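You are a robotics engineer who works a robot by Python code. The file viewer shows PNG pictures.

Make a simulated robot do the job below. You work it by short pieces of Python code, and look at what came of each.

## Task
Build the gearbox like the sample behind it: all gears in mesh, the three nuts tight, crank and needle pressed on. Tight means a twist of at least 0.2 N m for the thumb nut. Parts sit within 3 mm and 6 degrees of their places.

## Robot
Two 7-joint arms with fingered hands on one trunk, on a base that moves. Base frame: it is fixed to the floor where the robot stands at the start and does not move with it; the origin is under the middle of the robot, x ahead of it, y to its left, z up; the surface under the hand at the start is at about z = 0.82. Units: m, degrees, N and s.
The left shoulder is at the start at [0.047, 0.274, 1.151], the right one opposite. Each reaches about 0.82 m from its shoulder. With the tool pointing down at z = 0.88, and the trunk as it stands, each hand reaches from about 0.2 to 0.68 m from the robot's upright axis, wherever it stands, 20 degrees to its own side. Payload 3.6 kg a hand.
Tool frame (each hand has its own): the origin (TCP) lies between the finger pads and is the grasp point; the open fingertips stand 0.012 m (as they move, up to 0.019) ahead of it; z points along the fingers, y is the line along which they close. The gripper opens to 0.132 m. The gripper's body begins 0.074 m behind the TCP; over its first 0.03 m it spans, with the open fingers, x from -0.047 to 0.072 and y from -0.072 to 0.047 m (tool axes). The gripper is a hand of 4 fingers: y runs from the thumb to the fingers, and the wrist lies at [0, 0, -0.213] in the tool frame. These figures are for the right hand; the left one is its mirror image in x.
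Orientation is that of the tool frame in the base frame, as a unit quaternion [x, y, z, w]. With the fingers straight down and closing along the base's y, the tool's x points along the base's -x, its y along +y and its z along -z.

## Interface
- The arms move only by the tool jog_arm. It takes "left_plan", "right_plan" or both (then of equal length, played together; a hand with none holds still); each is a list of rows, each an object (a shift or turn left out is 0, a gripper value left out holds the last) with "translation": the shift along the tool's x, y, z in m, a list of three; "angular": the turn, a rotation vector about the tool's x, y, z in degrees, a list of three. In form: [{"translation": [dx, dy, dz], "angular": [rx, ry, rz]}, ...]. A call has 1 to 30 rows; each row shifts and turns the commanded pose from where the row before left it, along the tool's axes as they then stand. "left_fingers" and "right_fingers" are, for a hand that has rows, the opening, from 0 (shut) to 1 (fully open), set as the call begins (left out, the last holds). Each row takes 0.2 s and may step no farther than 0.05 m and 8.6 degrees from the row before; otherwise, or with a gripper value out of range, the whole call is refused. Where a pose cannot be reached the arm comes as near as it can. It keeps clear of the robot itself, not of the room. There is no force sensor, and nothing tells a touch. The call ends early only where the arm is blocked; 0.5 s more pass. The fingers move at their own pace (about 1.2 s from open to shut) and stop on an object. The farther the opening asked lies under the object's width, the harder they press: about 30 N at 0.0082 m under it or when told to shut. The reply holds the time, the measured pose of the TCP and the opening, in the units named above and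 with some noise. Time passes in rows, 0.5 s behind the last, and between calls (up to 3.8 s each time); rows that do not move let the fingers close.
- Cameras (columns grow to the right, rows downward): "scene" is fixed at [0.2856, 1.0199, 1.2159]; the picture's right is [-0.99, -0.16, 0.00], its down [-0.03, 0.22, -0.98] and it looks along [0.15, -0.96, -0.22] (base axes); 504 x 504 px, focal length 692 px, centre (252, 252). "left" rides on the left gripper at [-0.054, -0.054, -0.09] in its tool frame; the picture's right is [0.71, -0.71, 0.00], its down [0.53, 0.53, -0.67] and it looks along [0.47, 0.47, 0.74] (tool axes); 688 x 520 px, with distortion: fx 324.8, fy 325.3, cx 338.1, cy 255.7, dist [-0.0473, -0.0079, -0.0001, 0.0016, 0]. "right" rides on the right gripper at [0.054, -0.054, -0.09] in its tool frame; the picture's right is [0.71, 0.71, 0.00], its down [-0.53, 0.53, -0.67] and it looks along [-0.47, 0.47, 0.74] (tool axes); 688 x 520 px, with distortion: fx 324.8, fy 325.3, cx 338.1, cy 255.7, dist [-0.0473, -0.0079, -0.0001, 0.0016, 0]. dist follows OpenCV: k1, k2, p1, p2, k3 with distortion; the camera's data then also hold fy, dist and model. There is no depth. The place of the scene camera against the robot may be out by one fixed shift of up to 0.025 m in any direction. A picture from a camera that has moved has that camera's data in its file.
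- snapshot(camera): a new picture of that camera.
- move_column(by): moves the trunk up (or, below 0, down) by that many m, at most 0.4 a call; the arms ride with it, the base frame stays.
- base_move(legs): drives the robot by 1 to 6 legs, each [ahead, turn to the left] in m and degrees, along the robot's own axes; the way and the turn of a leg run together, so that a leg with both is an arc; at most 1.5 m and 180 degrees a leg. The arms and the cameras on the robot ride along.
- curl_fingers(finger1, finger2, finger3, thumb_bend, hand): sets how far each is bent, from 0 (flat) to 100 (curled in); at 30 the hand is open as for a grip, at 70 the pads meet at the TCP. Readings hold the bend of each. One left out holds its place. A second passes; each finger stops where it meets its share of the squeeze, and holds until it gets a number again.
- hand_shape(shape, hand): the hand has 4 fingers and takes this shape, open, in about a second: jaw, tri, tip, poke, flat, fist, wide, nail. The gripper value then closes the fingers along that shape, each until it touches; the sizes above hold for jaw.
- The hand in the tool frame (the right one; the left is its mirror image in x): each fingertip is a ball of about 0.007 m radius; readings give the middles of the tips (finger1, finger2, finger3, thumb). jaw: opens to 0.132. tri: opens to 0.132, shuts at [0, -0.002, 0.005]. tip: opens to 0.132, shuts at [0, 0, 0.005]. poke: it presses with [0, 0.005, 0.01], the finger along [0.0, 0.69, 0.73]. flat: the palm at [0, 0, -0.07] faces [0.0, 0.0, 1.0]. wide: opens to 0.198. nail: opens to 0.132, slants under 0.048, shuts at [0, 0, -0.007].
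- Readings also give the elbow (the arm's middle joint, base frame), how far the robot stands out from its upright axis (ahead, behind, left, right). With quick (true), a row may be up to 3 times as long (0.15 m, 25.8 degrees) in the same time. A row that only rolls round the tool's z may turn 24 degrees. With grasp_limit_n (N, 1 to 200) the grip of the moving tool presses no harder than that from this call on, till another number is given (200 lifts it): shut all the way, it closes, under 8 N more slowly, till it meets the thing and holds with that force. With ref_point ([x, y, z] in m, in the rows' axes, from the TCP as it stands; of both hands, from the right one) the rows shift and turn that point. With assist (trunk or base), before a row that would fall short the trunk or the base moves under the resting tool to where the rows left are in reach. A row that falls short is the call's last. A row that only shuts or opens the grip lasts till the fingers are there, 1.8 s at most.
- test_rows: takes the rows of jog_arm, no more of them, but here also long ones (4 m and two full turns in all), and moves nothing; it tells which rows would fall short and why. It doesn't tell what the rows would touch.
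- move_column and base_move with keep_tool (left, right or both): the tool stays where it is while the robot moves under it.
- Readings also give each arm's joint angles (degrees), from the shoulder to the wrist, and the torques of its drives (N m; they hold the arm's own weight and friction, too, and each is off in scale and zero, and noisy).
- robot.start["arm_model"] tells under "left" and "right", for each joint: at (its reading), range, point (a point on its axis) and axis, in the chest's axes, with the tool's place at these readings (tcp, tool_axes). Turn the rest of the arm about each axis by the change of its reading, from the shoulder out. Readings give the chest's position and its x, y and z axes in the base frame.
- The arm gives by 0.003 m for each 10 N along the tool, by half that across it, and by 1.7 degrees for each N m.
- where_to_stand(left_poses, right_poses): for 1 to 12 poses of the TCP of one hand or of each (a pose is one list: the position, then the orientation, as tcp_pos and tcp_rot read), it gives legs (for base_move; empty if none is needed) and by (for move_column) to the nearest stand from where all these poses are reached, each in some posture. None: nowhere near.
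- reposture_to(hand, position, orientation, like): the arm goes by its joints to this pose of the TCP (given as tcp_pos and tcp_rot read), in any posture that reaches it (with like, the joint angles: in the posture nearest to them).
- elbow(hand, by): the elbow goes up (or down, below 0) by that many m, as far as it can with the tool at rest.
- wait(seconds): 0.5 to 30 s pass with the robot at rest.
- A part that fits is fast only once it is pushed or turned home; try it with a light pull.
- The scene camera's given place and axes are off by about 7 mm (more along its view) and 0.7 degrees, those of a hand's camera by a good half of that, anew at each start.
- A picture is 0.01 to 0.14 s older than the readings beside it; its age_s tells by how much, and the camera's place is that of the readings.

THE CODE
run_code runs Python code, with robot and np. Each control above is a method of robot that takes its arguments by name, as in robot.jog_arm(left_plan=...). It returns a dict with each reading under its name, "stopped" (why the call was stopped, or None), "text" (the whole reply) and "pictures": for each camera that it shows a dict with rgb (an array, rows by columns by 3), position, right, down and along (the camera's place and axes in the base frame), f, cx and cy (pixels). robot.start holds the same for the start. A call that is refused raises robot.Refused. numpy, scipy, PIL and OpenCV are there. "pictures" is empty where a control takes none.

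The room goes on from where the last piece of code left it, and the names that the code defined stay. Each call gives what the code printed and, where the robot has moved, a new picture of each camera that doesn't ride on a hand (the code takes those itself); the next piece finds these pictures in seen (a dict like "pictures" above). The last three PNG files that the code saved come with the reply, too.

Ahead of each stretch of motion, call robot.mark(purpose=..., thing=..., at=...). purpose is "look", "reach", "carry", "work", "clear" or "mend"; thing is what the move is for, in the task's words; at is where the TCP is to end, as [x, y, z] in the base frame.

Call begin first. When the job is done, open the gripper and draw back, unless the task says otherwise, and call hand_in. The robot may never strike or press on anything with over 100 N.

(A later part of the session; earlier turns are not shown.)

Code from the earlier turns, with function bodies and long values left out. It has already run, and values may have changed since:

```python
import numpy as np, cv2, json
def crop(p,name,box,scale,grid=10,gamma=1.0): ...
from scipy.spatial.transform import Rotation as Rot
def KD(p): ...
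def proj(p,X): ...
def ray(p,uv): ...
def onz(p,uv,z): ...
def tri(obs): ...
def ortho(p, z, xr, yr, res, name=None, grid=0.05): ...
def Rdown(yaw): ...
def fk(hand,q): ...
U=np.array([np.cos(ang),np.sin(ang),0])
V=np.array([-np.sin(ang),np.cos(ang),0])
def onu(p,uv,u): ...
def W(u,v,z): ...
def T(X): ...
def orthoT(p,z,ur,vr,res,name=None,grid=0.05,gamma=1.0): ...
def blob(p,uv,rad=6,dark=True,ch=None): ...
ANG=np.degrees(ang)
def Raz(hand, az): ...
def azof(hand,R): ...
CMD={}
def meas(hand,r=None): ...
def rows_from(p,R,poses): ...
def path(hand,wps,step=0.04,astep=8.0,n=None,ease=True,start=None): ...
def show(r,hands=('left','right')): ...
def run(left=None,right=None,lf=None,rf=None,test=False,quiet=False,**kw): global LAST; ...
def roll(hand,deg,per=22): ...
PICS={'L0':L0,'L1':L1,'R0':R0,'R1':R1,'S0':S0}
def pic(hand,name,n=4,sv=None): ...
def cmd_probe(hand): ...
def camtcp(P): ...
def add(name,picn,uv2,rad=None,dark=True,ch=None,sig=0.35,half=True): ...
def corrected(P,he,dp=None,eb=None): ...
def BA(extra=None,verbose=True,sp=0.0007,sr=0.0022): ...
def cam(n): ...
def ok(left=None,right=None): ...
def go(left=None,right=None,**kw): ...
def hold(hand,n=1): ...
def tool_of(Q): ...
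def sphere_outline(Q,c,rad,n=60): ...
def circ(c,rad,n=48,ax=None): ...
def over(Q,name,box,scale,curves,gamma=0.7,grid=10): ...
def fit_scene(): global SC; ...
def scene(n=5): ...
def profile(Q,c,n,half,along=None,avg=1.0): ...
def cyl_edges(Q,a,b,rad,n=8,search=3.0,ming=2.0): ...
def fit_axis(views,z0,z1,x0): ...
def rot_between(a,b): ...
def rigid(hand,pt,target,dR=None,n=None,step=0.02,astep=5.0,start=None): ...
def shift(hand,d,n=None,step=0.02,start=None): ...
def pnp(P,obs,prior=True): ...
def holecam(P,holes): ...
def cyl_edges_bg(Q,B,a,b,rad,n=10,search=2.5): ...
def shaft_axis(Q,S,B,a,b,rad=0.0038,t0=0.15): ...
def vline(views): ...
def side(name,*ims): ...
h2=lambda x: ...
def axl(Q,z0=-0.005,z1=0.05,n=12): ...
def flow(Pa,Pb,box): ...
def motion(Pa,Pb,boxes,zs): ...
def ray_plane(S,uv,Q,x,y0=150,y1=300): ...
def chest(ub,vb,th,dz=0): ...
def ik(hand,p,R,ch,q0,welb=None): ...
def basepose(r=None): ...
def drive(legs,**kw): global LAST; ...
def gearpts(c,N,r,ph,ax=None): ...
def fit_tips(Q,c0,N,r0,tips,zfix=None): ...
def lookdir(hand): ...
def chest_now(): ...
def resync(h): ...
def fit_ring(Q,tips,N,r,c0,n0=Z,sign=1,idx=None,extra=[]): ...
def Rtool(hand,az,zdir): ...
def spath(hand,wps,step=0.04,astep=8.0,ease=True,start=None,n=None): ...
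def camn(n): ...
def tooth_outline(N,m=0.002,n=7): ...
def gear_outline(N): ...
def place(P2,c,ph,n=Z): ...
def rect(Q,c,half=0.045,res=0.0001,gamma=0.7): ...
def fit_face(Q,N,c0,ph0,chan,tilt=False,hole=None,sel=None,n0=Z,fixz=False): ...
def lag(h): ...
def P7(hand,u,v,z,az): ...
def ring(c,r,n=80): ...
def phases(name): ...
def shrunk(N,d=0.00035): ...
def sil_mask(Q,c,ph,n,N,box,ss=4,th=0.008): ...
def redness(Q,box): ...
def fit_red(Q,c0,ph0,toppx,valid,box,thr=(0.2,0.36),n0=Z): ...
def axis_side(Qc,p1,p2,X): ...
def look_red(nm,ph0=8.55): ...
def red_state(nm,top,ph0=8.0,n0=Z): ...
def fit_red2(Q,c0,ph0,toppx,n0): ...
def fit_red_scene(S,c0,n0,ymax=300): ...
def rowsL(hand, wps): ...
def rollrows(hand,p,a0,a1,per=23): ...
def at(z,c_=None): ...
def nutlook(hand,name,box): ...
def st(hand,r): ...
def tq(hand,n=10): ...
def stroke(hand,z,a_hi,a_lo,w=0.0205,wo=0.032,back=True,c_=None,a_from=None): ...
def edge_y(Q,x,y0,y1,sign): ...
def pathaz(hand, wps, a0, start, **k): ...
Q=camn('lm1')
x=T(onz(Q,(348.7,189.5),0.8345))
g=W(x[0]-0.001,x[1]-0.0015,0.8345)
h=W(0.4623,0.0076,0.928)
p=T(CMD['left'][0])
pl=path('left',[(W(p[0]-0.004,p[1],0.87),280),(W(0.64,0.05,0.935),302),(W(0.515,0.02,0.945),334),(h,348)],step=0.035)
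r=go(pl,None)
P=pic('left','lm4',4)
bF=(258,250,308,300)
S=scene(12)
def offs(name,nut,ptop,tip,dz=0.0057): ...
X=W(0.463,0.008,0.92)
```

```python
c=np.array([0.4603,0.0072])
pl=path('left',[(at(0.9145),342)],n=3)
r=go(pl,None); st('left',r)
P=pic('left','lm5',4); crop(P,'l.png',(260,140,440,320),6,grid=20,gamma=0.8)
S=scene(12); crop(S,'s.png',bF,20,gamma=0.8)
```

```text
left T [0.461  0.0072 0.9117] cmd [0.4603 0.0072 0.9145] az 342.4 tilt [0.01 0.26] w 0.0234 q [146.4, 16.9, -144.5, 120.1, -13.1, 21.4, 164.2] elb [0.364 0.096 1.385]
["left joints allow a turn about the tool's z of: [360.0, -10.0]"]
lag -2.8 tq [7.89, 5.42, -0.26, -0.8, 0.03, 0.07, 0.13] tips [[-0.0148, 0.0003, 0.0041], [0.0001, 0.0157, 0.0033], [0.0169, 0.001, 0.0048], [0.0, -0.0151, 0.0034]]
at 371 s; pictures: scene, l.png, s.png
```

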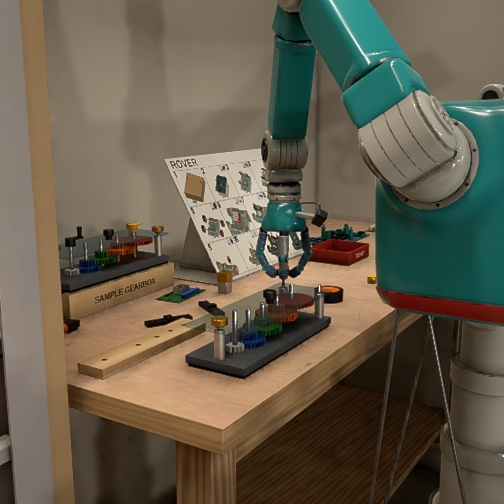

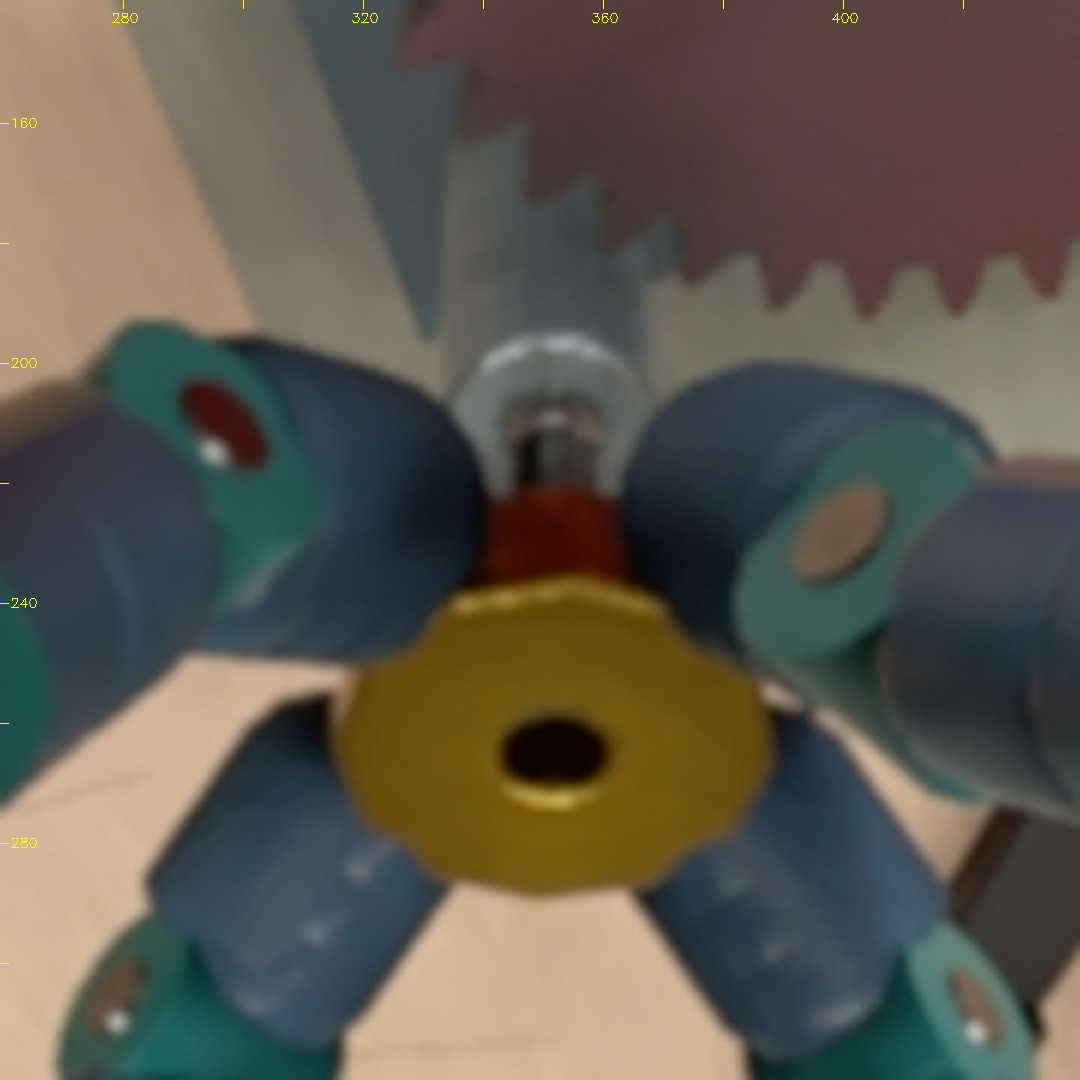

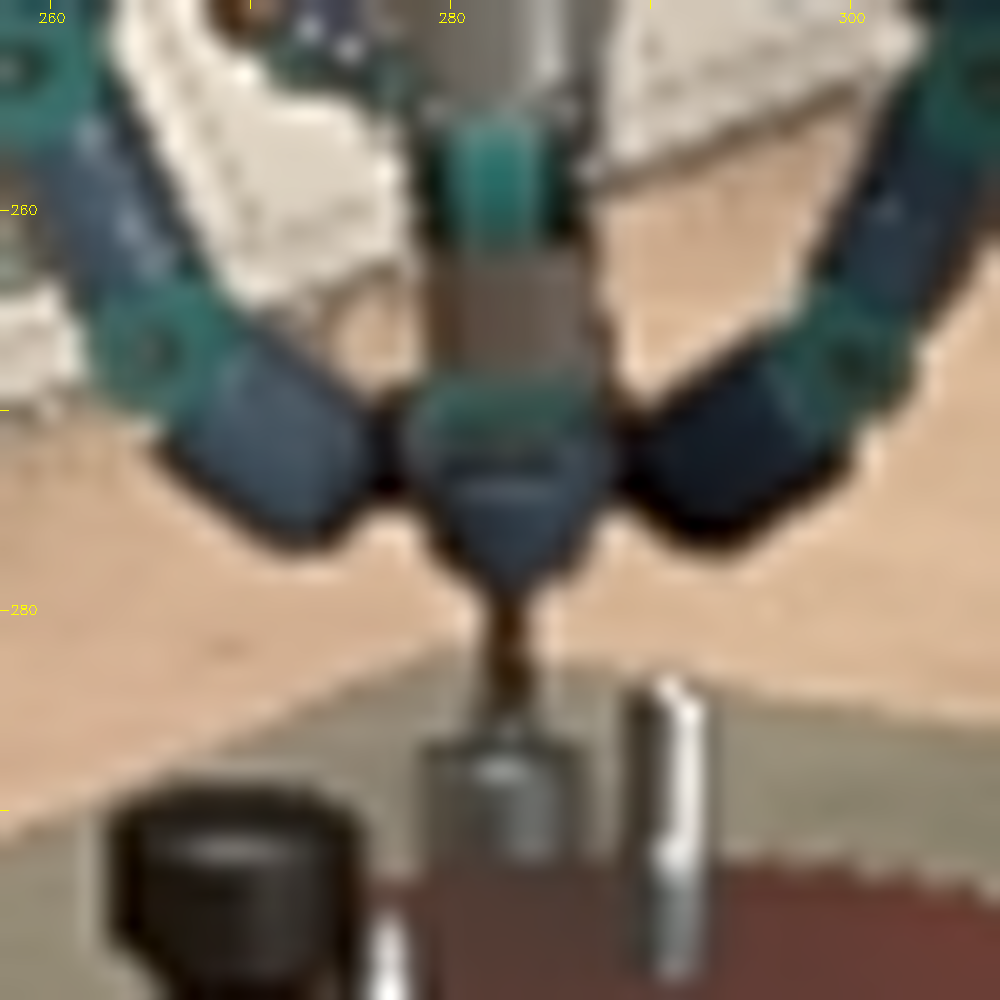

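```python
Q=camn('lm5'); tz=meas('left')[0][2]; print((T(onz(Q,(351.5,210.3),0.8862))-T(onz(Q,(351.7,264.7),tz+0.0057)))[:2]*1e3)
c=np.array([0.4606,0.0072])
pl=path('left',[(at(0.9085),322)],n=4)
r=go(pl,None); st('left',r); S=nutlook('left','lm6',bF)
```

```text
[-1.7483  1.306 ]
left T [0.4615 0.0077 0.9073] cmd [0.4606 0.0072 0.9085] az 322.4 tilt [-0.2  0.3] w 0.0234 q [144.1, 18.4, -142.8, 120.0, -21.5, 21.7, 151.8] elb [0.376 0.107 1.377]
["left joints allow a turn about the tool's z of: [360.0, -30.0]"]
lag -1.2 tq [8.21, 6.39, 0.26, -1.8, -0.07, -0.05, 0.13] tips [[-0.0148, 0.0003, 0.0041], [0.0001, 0.0157, 0.0033], [0.0158, 0.0003, 0.0038], [0.0, -0.0151, 0.0034]]
at 372 s; pictures: scene, l.png, s.png
```

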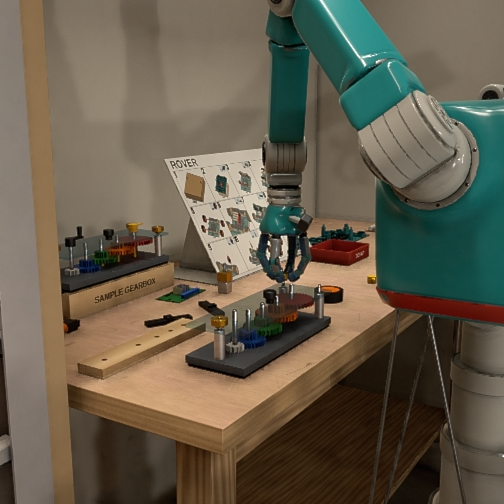

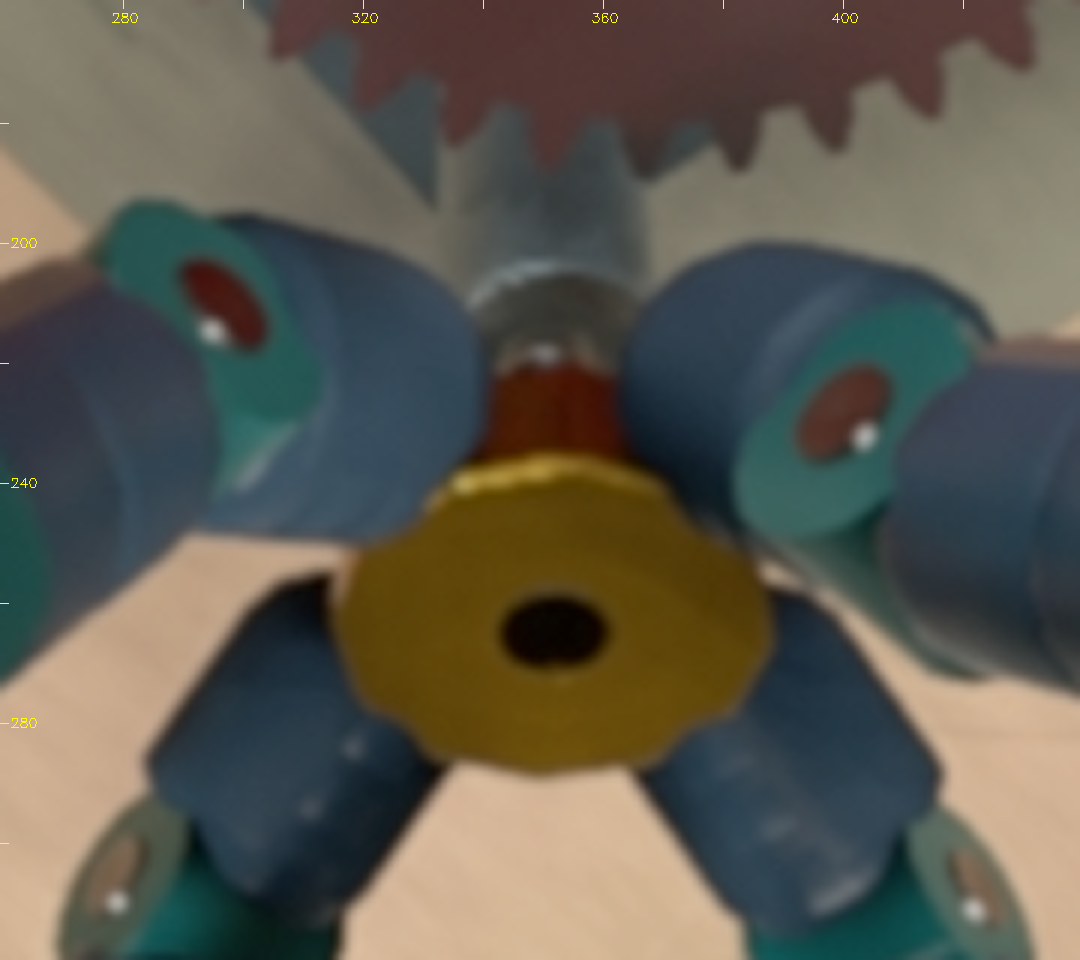

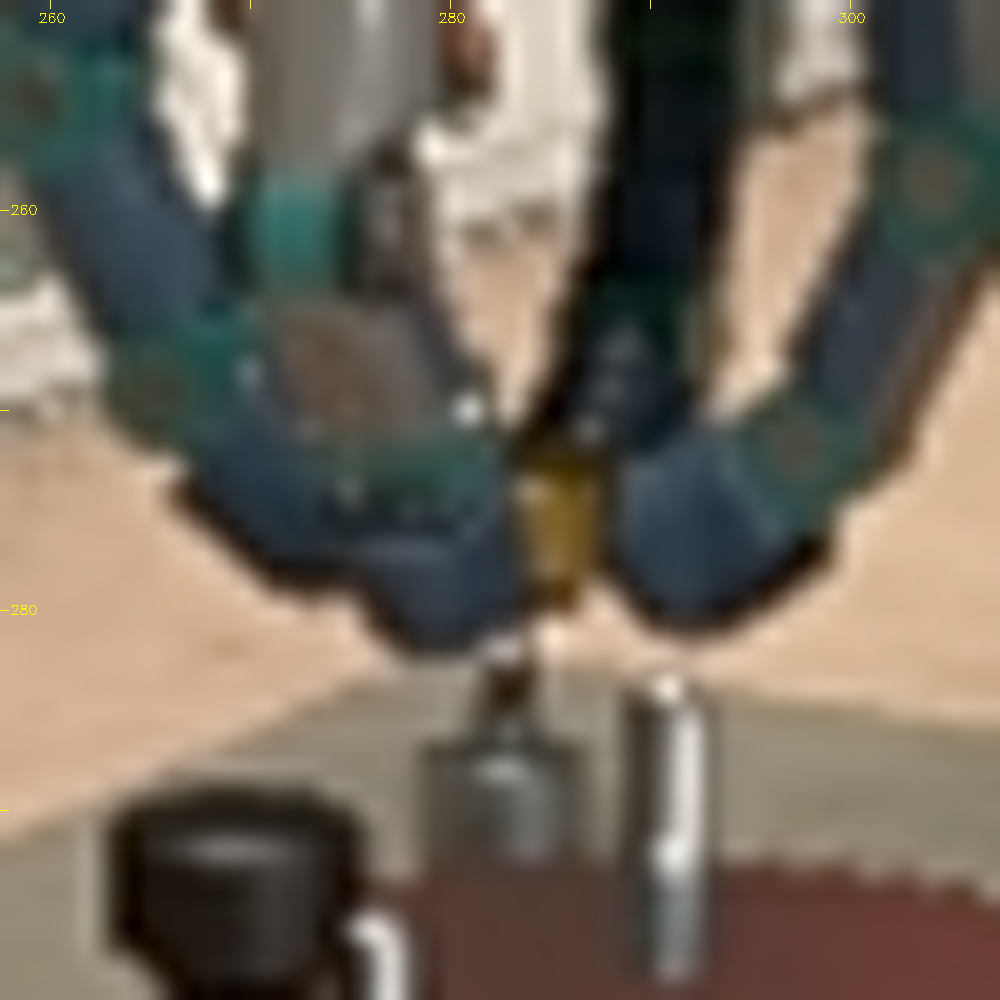

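```python
robot.mark(purpose='work',thing='thumb nut',at=list(map(float,at(0.9035))))
c=np.array([0.4608,0.0073])
pl=path('left',[(at(0.9032),290)],n=4,ease=False)+rollrows('left',at(0.9032),290,-30,per=23.5)
r=go(pl,None); st('left',r); S=nutlook('left','lm7',bF)
```

```text
left T [0.4615 0.008  0.901 ] cmd [0.4608 0.0073 0.9032] az 329.7 tilt [ 0.04 -0.11] w 0.0235 q [109.1, 42.9, -103.9, 121.6, -81.2, 59.6, -155.6] elb [0.475 0.262 1.257]
["left joints allow a turn about the tool's z of: [10.0, -360.0]"]
lag -2.2 tq [10.17, 2.02, 5.77, -0.61, -0.39, -0.45, 0.09] tips [[-0.0148, 0.0003, 0.0041], [-0.0003, 0.0144, 0.0046], [0.0158, 0.0003, 0.0038], [0.0, -0.0151, 0.0034]]
at 376 s; pictures: scene, l.png, s.png
```

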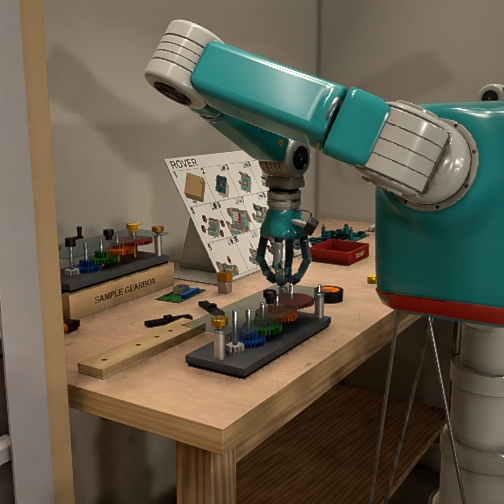

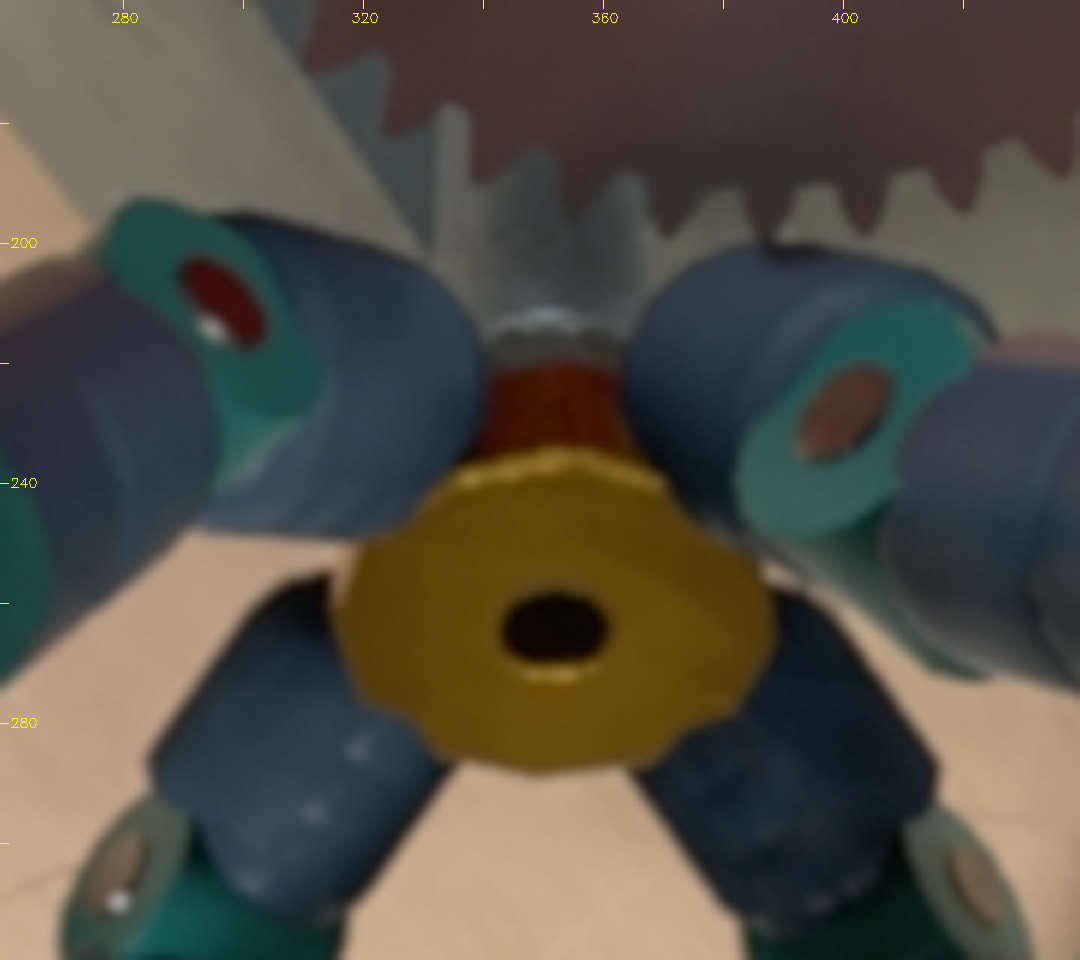

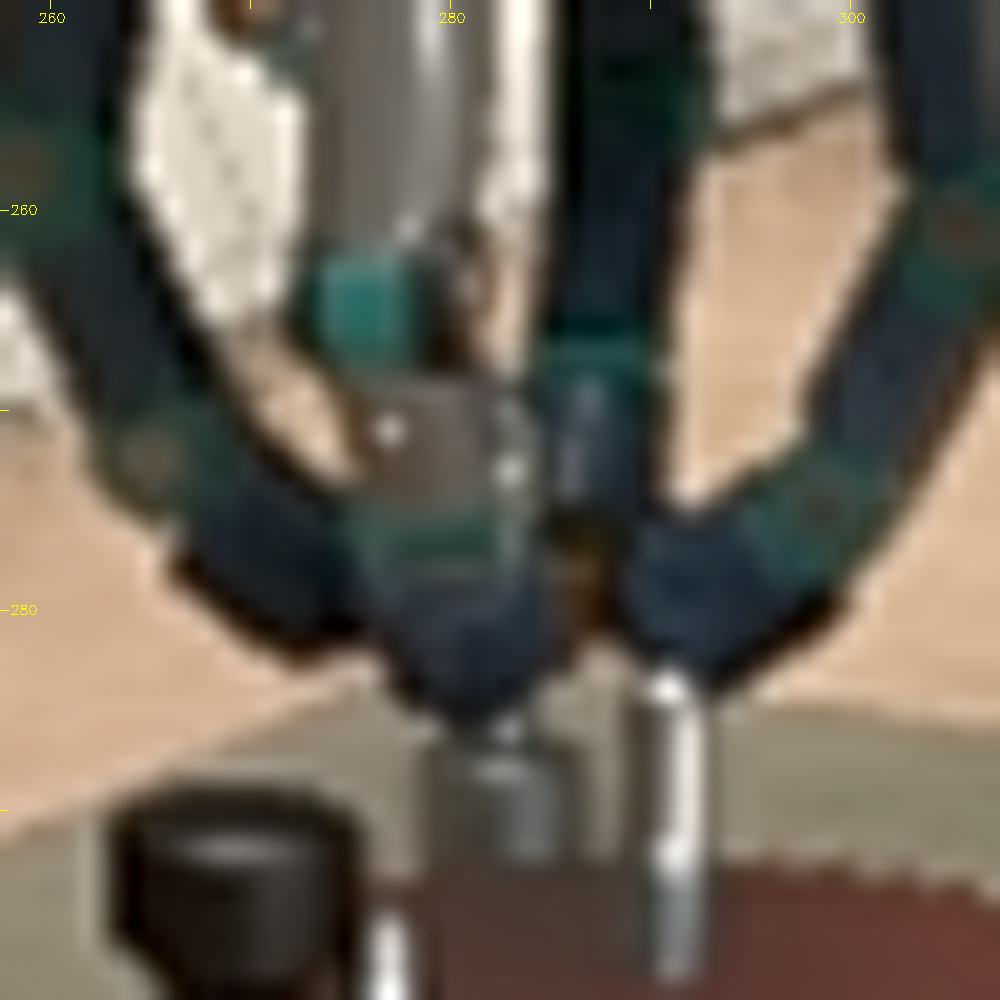

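```python
c=np.array([0.4610,0.0075])
r=stroke('left',0.9058,282,-35,a_from=-30); P=pic('left','lm8',3); crop(P,'a.png',(300,190,400,290),6,grid=20,gamma=0.7)
if not r['stopped'] and r['left_joint torques'][6]>0.0:
    r=stroke('left',0.9055,282,-35); P=pic('left','lm9',3); crop(P,'b.png',(300,190,400,290),6,grid=20,gamma=0.7)
if not r['stopped'] and r['left_joint torques'][6]>0.0:
    r=stroke('left',0.9052,282,-35); P=pic('left','lm10',3); crop(P,'c.png',(300,190,400,290),6,grid=20,gamma=0.7)
```

```text
left T [0.4626 0.0076 0.9025] cmd [0.461  0.0075 0.9058] az 325.2 tilt [-0.14  0.08] w 0.0245 q [108.0, 42.8, -103.0, 121.3, -81.7, 60.6, -160.0] elb [0.478 0.261 1.252]
["left joints allow a turn about the tool's z of: [10.0, -360.0]"]
lag -3.3 tq [11.18, 3.2, 6.36, -0.48, 0.08, -0.03, 0.12] tips [[-0.0158, 0.0, 0.0041], [0.0005, 0.0164, 0.004], [0.0156, 0.0, 0.0041], [0.0005, -0.017, 0.0035]]
left T [0.4636 0.0079 0.9024] cmd [0.461  0.0075 0.9055] az 325.3 tilt [-0.1   0.33] w 0.0246 q [108.4, 43.0, -102.8, 121.3, -81.1, 60.9, -160.4] elb [0.473 0.26  1.256]
["left joints allow a turn about the tool's z of: [10.0, -360.0]"]
lag -3.1 tq [10.79, 3.66, 5.08, -0.59, -0.2, 0.04, 0.21] tips [[-0.0165, 0.0003, 0.0039], [-0.0006, 0.0163, 0.0042], [0.0171, 0.0003, 0.004], [0.0006, -0.0171, 0.0038]]
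left T [0.4622 0.007  0.9015] cmd [0.461  0.0075 0.9052] az 324.7 tilt [-0.3  -0.21] w 0.0246 q [107.3, 43.0, -102.5, 121.4, -82.1, 60.8, -160.1] elb [0.478 0.263 1.253]
["left joints allow a turn about the tool's z of: [10.0, -360.0]"]
lag -3.7 tq [10.1, 3.38, 4.51, 0.56, 0.37, 0.18, 0.21] tips [[-0.0156, 0.0001, 0.0036], [-0.0001, 0.0159, 0.0046], [0.0169, 0.001, 0.004], [-0.0002, -0.0171, 0.0036]]
at 401 s; pictures: scene, a.png, b.png, c.png
```

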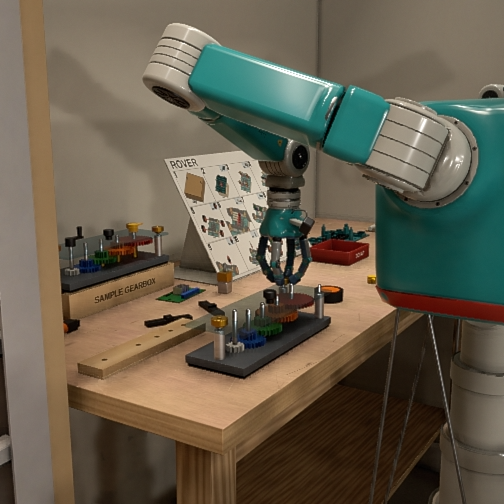

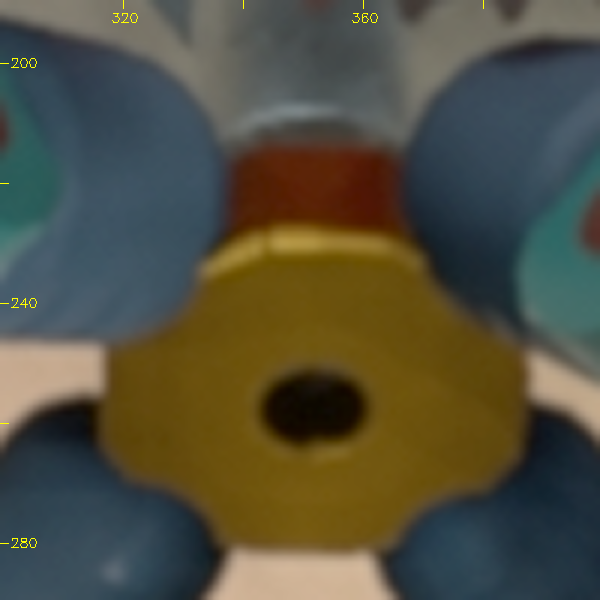

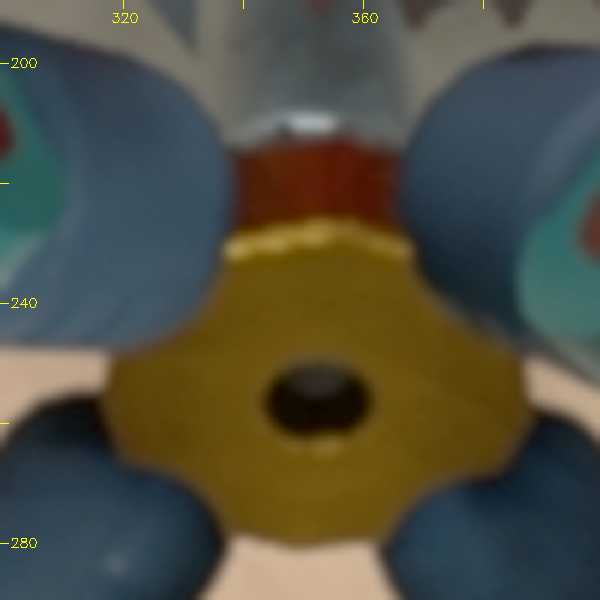

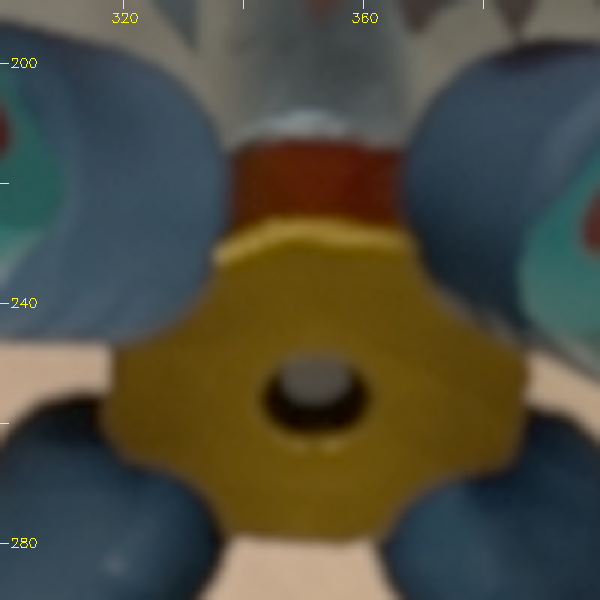

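```python
r=stroke('left',0.9045,282,-35); P=pic('left','lm11',3); crop(P,'a.png',(300,190,400,290),6,grid=20,gamma=0.7)
def nip(hand,z,a_hi,a_lo,base,sgn,w=0.0195,stepdeg=47,thr=0.33,first=None,back=True,a_from=None):
    key='lf' if hand=='left' else 'rf'
    G=lambda pl,**k: go(pl,None,**k) if hand=='left' else go(None,pl,**k)
    p=at(z)
    if back:
        a=a_from if a_from is not None else a_lo
        r=G([(p,Raz(hand,a))]*2+rollrows(hand,p,a,a_hi,per=23.5),quiet=True,**{key:0.032/0.132})
    a=a_hi; k=0
    while a>a_lo+1:
        b=max(a_lo,a-(first if (k==0 and first) else stepdeg))
        r=G((hold(hand,2) if k==0 else [])+rollrows(hand,p,a,b,per=23.6),quiet=True,**({key:w/0.132} if k==0 else {}))
        t=sgn*(r[hand+'_joint torques'][6]-base); print(b,'twist',round(t,2),'lag',round(lag(hand),1),r['stopped'])
        a=b; k+=1
        if t>thr or r['stopped']: break
        if t>0.12: stepdeg=12
    return r,a
if r['left_joint torques'][6]>0.0:
    r,a_end=nip('left',0.9042,282,-35,0.18,-1,first=94)
    st('left',r); S=nutlook('left','lm12',bF)
```

```text
left T [0.4609 0.0081 0.9031] cmd [0.461  0.0075 0.9045] az 325.2 tilt [-0.11 -0.03] w 0.0225 q [106.9, 43.1, -102.0, 121.3, -82.3, 61.4, -159.7] elb [0.477 0.263 1.253]
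["left joints allow a turn about the tool's z of: [10.0, -360.0]"]
lag -1.4 tq [10.09, 2.95, 5.24, -0.17, -0.22, -0.11, -0.16] tips [[-0.0168, 0.0002, 0.0042], [-0.0003, 0.0162, 0.0043], [0.0171, -0.0008, 0.0048], [-0.0001, -0.0169, 0.0047]]
at 409 s; pictures: scene, a.png
```

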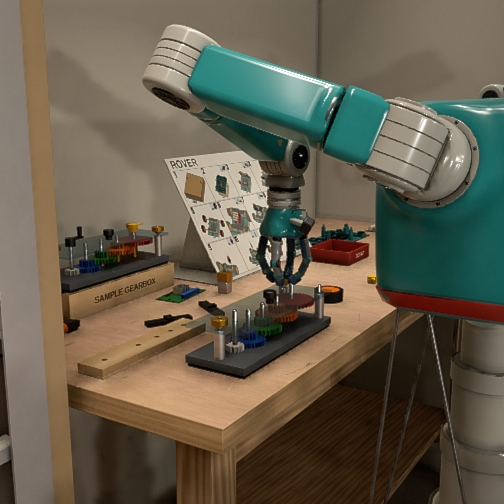

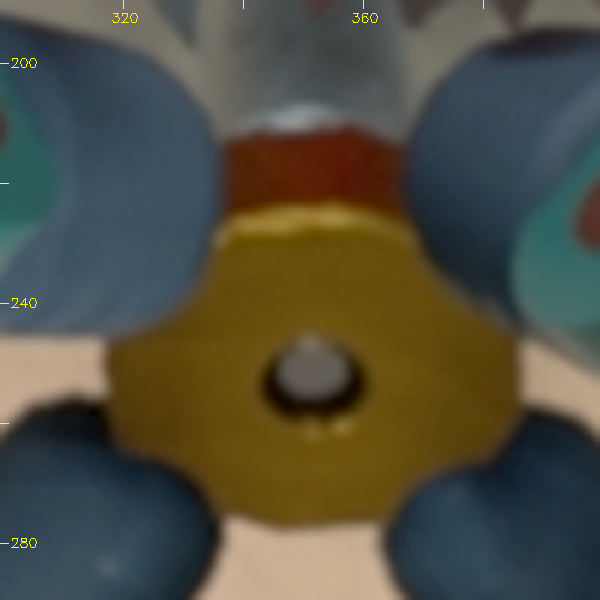

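```python
pl=[(at(0.9040),Raz('left',-39.5)),(at(0.9040),Raz('left',-44))]
r=go(pl,None); st('left',r); P=pic('left','lm12',3); crop(P,'a.png',(300,190,400,290),6,grid=20,gamma=0.7)
S=scene(12); crop(S,'s.png',bF,20,gamma=0.8)
```

```text
left T [0.4601 0.0064 0.9028] cmd [0.461  0.0075 0.904 ] az 316.5 tilt [-0.25  0.06] w 0.0231 q [106.2, 42.9, -101.2, 121.3, -82.5, 62.1, -168.2] elb [0.479 0.265 1.25 ]
["left joints allow a turn about the tool's z of: [0.0, -360.0]"]
lag -1.2 tq [9.91, 3.36, 4.41, -0.36, -0.54, 0.21, -0.17] tips [[-0.0146, 0.0002, 0.0042], [0.0006, 0.0157, 0.0031], [0.0188, 0.0002, 0.0046], [0.0002, -0.0183, 0.0051]]
at 410 s; pictures: scene, a.png, s.png
```

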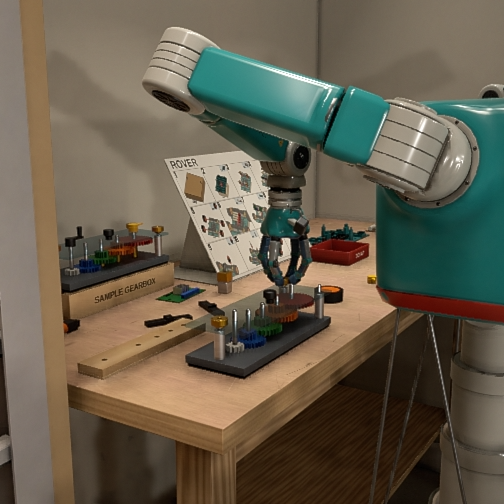

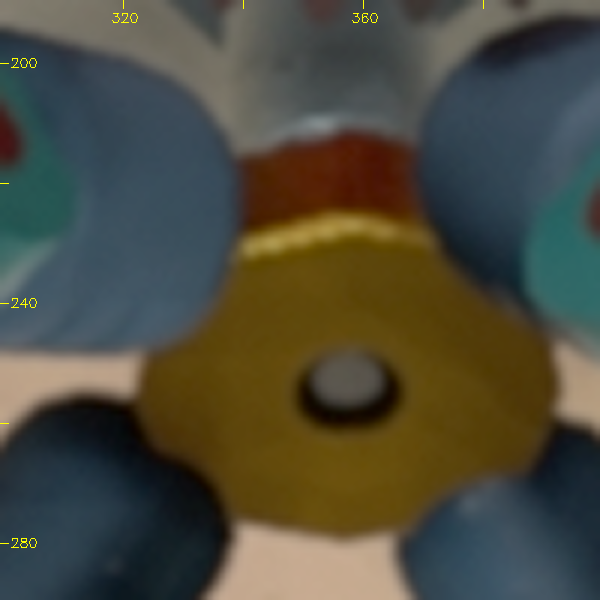

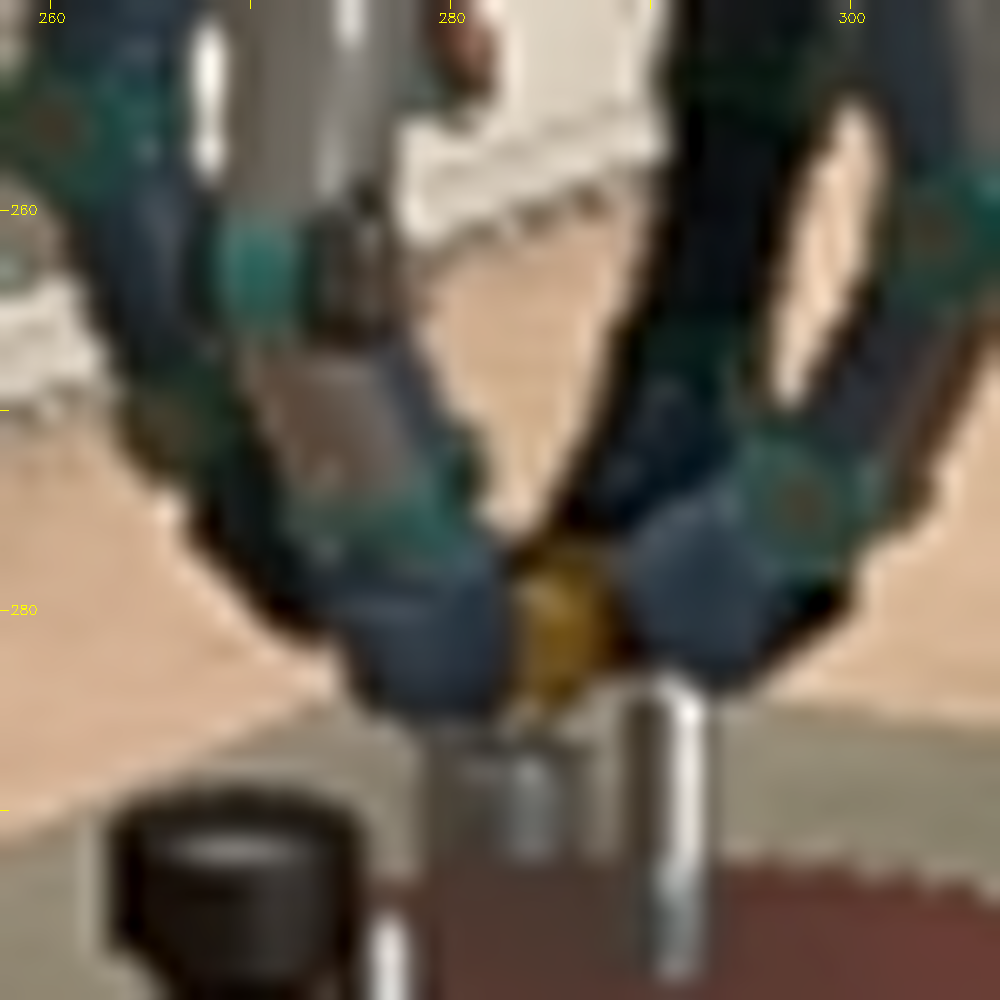

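```python
c=np.array([0.4612,0.0078])
p=at(0.9048)
r=go([(p,Raz('left',-44))]*2+rollrows('left',p,-44,0),None,lf=0.032/0.132); st('left',r)
r=go(hold('left',3)+[(p,Raz('left',-5)),(p,Raz('left',-10))],None,lf=0.0160/0.132); st('left',r)
P=pic('left','lm13',3); crop(P,'a.png',(300,190,400,290),6,grid=20,gamma=0.7)
```

```text
left T [0.4622 0.0077 0.9017] cmd [0.4612 0.0078 0.9048] az 0.5 tilt [-0.13  0.19] w 0.031 q [109.0, 42.5, -104.0, 121.2, -81.1, 59.7, -125.2] elb [0.476 0.257 1.258]
["left joints allow a turn about the tool's z of: [40.0, -360.0]"]
lag -3.1 tq [10.13, 4.24, 4.61, 0.17, 0.11, 0.17, 0.15] tips [[-0.023, 0.0003, 0.0041], [-0.0004, 0.0218, 0.0057], [0.0237, -0.0008, 0.0047], [-0.0002, -0.0224, 0.0045]]
left T [0.4618 0.0089 0.9018] cmd [0.4612 0.0078 0.9048] az 350.6 tilt [0.04 0.16] w 0.0223 q [108.2, 42.8, -103.2, 121.4, -81.6, 60.5, -134.8] elb [0.473 0.26  1.253]
["left joints allow a turn about the tool's z of: [30.0, -360.0]"]
lag -3.0 tq [11.13, 3.39, 6.46, -0.21, 0.16, -0.13, -0.02] tips [[-0.0166, -0.0001, 0.0037], [-0.0005, 0.0165, 0.004], [0.0159, 0.0002, 0.0045], [-0.0001, -0.0166, 0.0044]]
at 414 s; pictures: scene, a.png
```

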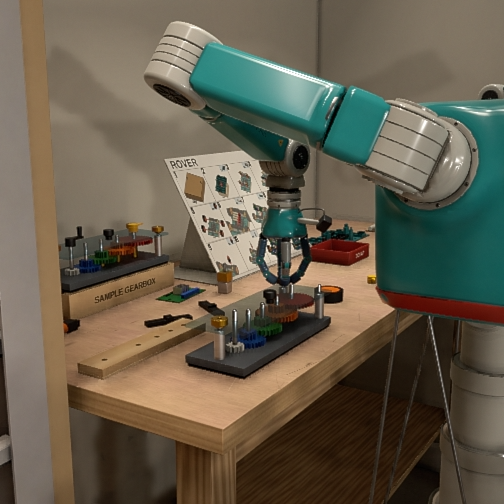

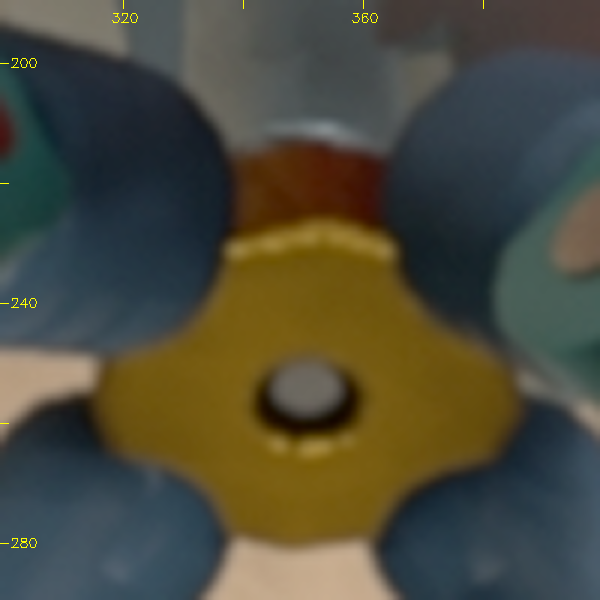

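```python
a=-10
for i in range(3):
    r=go([(p,Raz('left',a-6)),(p,Raz('left',a-12))],None); a-=12; st('left',r)
    P=pic('left','lm14_%d'%i,3); crop(P,'abc'[i]+'.png',(300,190,400,290),6,grid=20,gamma=0.7)
    if 0.17-r['left_joint torques'][6]>0.45: break
```

```text
left T [0.462 0.009 0.902] cmd [0.4612 0.0078 0.9048] az 339.1 tilt [-0.24  0.27] w 0.0218 q [107.3, 43.0, -102.2, 121.2, -81.8, 61.6, -146.4] elb [0.478 0.261 1.253]
["left joints allow a turn about the tool's z of: [20.0, -360.0]"]
lag -2.8 tq [10.64, 3.04, 6.28, -0.4, -0.22, -0.12, -0.32] tips [[-0.015, 0.0, 0.0044], [0.0001, 0.0153, 0.0042], [0.0159, 0.0002, 0.0045], [-0.0001, -0.0147, 0.0038]]
at 415 s; pictures: scene, a.png
```

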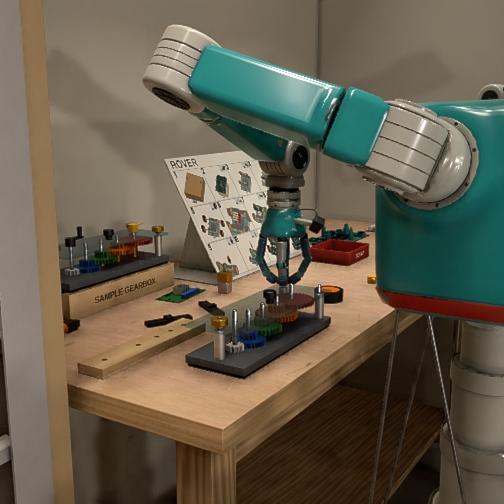

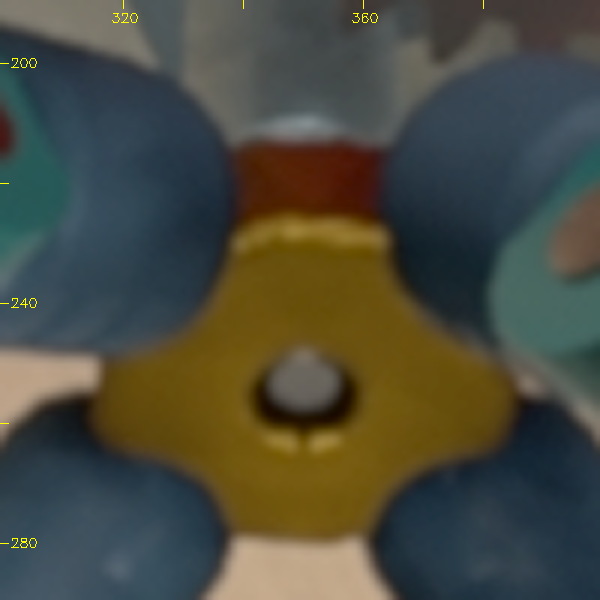

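```python
pb,hb=basepose(); print(T(pb),hb-ANG)
def emu(cand):
    pc=W(cand[0],cand[1],0.0); Rz=Rot.from_euler('z',(hb-ANG)-cand[2],degrees=True)
    return lambda pos,az:(np.r_[pb[:2],0]+Rz.apply(pos-pc), az+(hb-ANG)-cand[2])
def trial(cand,seq,hand='right'):
    f=emu(cand); a0=azof(hand,CMD[hand][1])
    wps=[f(W(*s[:3]),s[3]) for s in seq]
    rows=[(w[0],Raz(hand,w[1])) for w in wps]
    t=robot.test_rows(**{hand+'_plan':rows_from(*CMD[hand],rows)}); print(cand,t['text'].split('\n')[0][:330])
print(T(CMD['right'][0]),azof('right',CMD['right'][1]))
for cand in [(0.065,-0.12,28),(0.068,-0.135,35),(0.068,-0.15,40),(0.068,-0.16,45)]:
    print('--',cand)
    trial(cand,[(0.572,-0.804,0.9,270),(0.572,-0.804,0.832,270),(0.572,-0.804,0.95,270),(0.55,-0.35,0.98,300),(0.391,0.009,0.95,340),(0.391,0.009,0.90,360),(0.391,0.009,0.90,380)])
    trial(cand,[(0.689,-0.585,0.93,270),(0.689,-0.585,0.835,270),(0.689,-0.585,0.95,270),(0.55,-0.3,0.98,300),(0.428,0.22,0.95,340),(0.428,0.22,0.895,360)])
```

```text
[ 0.1079 -0.0612  0.    ] -5.8028090068169575
[ 0.2697 -0.6742  1.    ] 286.0420942998958
-- (0.065, -0.12, 28)
(0.065, -0.12, 28) right hand would fall short: row 2 (row 2: joint 1, 3, 7 at its end (1 is at the shoulder); short by 0.01 m and 0.0 degrees; another posture of the arm reaches the last pose; with assist the robot looks for a place from which the rows are in reach)
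(0.065, -0.12, 28) right hand would fall short: row 5, 6 (row 5: the arm would meet the robot's body; short by 0.02 m and 1.0 degrees; no clear posture reaches the last pose from here; it does with the base 0.1 m ahead and 0.0 to the left and the trunk moved by -0.3; it does with the tool turned by [8.0, -13.0, 0.0] degrees about the base axes; wi
-- (0.068, -0.135, 35)
(0.068, -0.135, 35) every row is in reach
(0.068, -0.135, 35) every row is in reach
-- (0.068, -0.15, 40)
(0.068, -0.15, 40) right hand would fall short: row 4, 5, 6, 7 (row 4: joint 2 at its end (1 is at the shoulder); short by 0.263 m and 17.0 degrees; another posture of the arm reaches the last pose; with assist the robot looks for a place from which the rows are in reach)
(0.068, -0.15, 40) every row is in reach
-- (0.068, -0.16, 45)
(0.068, -0.16, 45) right hand would fall short: row 2, 4, 5, 6, 7 (row 2: joint 2, 3, 7 at its end (1 is at the shoulder); short by 0.005 m and 0.0 degrees; another posture of the arm reaches the last pose; with assist the robot looks for a place from which the rows are in reach)
(0.068, -0.16, 45) every row is in reach
at 415 s; pictures: scene
```

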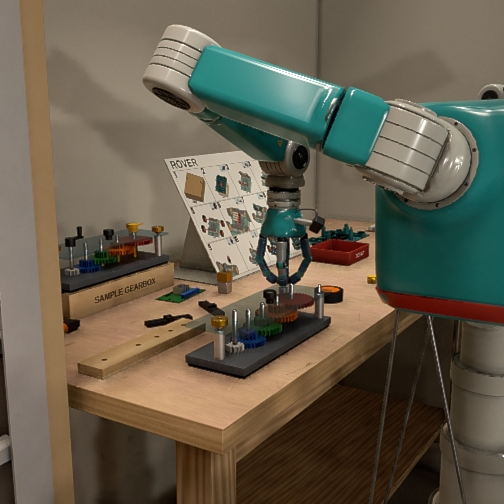

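```python
Q=camn('rpark'); crop(Q,'a.png',(290,285,340,335),12,gamma=0.7)
n3=T(onz(Q,(312.5,311),0.8345)); print(n3)
def trial2(cand,seq,hand='right',step=0.12,astep=25):
    f=emu(cand); a0=azof(hand,CMD[hand][1])
    wps=[f(W(*s[:3]),s[3]) for s in seq]
    pl=path(hand,wps,step=step,astep=astep,ease=False)
    t=robot.test_rows(**{hand+'_plan':rows_from(*CMD[hand],pl[:30])}); print(cand,len(pl),t['text'].split('\n')[0][:330])
for cand in [(0.066,-0.115,35),(0.07,-0.112,32),(0.06,-0.11,35),(0.066,-0.125,35)]:
    for az in (180,225,270):
        print(az,end=' '); trial2(cand,[(n3[0],n3[1],0.9,az),(n3[0],n3[1],0.829,az)])
```

```text
[ 0.5728 -0.8032  0.8345]
180 (0.066, -0.115, 35) 7 every row is in reach
225 (0.066, -0.115, 35) 5 every row is in reach
270 (0.066, -0.115, 35) 4 right hand would fall short: row 4 (row 4: joint 3, 7 at its end (1 is at the shoulder); short by 0.034 m and 1.0 degrees; another posture of the arm reaches the last pose; with assist the robot looks for a place from which the rows are in reach)
180 (0.07, -0.112, 32) 7 every row is in reach
225 (0.07, -0.112, 32) 5 every row is in reach
270 (0.07, -0.112, 32) 4 right hand would fall short: row 4 (row 4: joint 3, 7 at its end (1 is at the shoulder); short by 0.023 m and 0.0 degrees; another posture of the arm reaches the last pose; with assist the robot looks for a place from which the rows are in reach)
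180 (0.06, -0.11, 35) 7 every row is in reach
225 (0.06, -0.11, 35) 5 every row is in reach
270 (0.06, -0.11, 35) 4 right hand would fall short: row 4 (row 4: joint 7 at its end (1 is at the shoulder); short by 0.081 m and 2.0 degrees; another posture of the arm reaches the last pose; with assist the robot looks for a place from which the rows are in reach)
180 (0.066, -0.125, 35) 7 every row is in reach
225 (0.066, -0.125, 35) 5 every row is in reach
270 (0.066, -0.125, 35) 4 every row is in reach
at 415 s; pictures: scene, a.png
```

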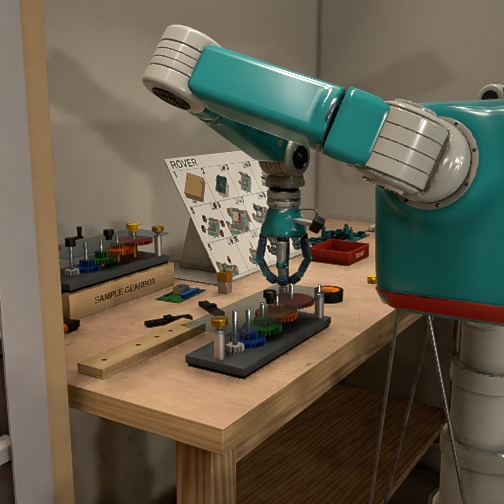

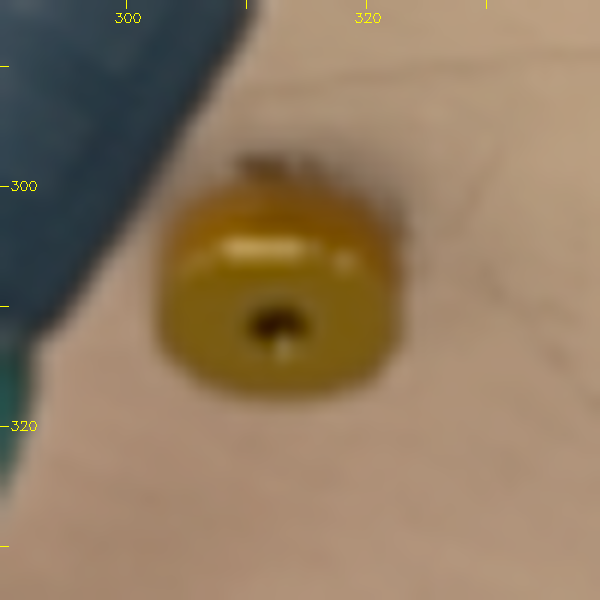

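```python
parkL=W(0.43,0.329,1.0)
pl0=[(at(0.9048),Raz('left',-21)),(at(0.909),Raz('left',-21))]
pl1=pathaz('left',[(at(0.945),-18),(W(0.465,0.12,0.99),-3),(parkL,25)],-21,pl0[-1],step=0.045)
robot.mark(purpose='clear',thing='thumb nut',at=list(map(float,parkL)))
r=go(pl0+pl1,None,lf=0.036/0.132)
S=scene(16); crop(S,'s.png',(180,255,345,385),7,gamma=0.9)
robot.mark(purpose='reach',thing='thumb nut',at=list(map(float,W(n3[0],n3[1],0.835))))
r=drive([[-0.02,16.0],[-0.04,24.5]]); print(r['stopped'])
resync('left'); resync('right')
P=pic('right','rn0',4); crop(P,'r.png',(0,0,688,520),2,grid=20,gamma=0.8)
```

```text
left T [0.4303 0.3287 0.9974] cmd [0.43  0.329 1.   ] az 25.4 tilt [-0.25  0.07] w 0.0373 q [112.9, 114.9, -105.9, 136.0, -75.1, 84.6, -154.7] elb [0.209 0.512 1.232]
["left joints allow a turn about the tool's z of: [10.0, -320.0]"]
base [ 0.0583 -0.0884] 34.9 t 420.9
left T [0.0509 0.4153 0.9985] cmd [0.0481 0.4175 1.    ] az 66.3 tilt [-0.36  0.03] w 0.0373 q [112.7, 114.8, -105.8, 136.0, -75.1, 84.6, -154.7] elb [-0.238  0.406  1.234]
right T [ 0.5822 -0.4502  0.9979] cmd [ 0.5808 -0.4476  1.    ] az 326.8 tilt [0.21 0.15] w 0.0369 q [59.9, 135.6, -76.0, 115.4, -64.4, 71.7, -164.2] elb [ 0.323 -0.555  1.286]
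None
at 421 s; pictures: scene, s.png, r.png
```

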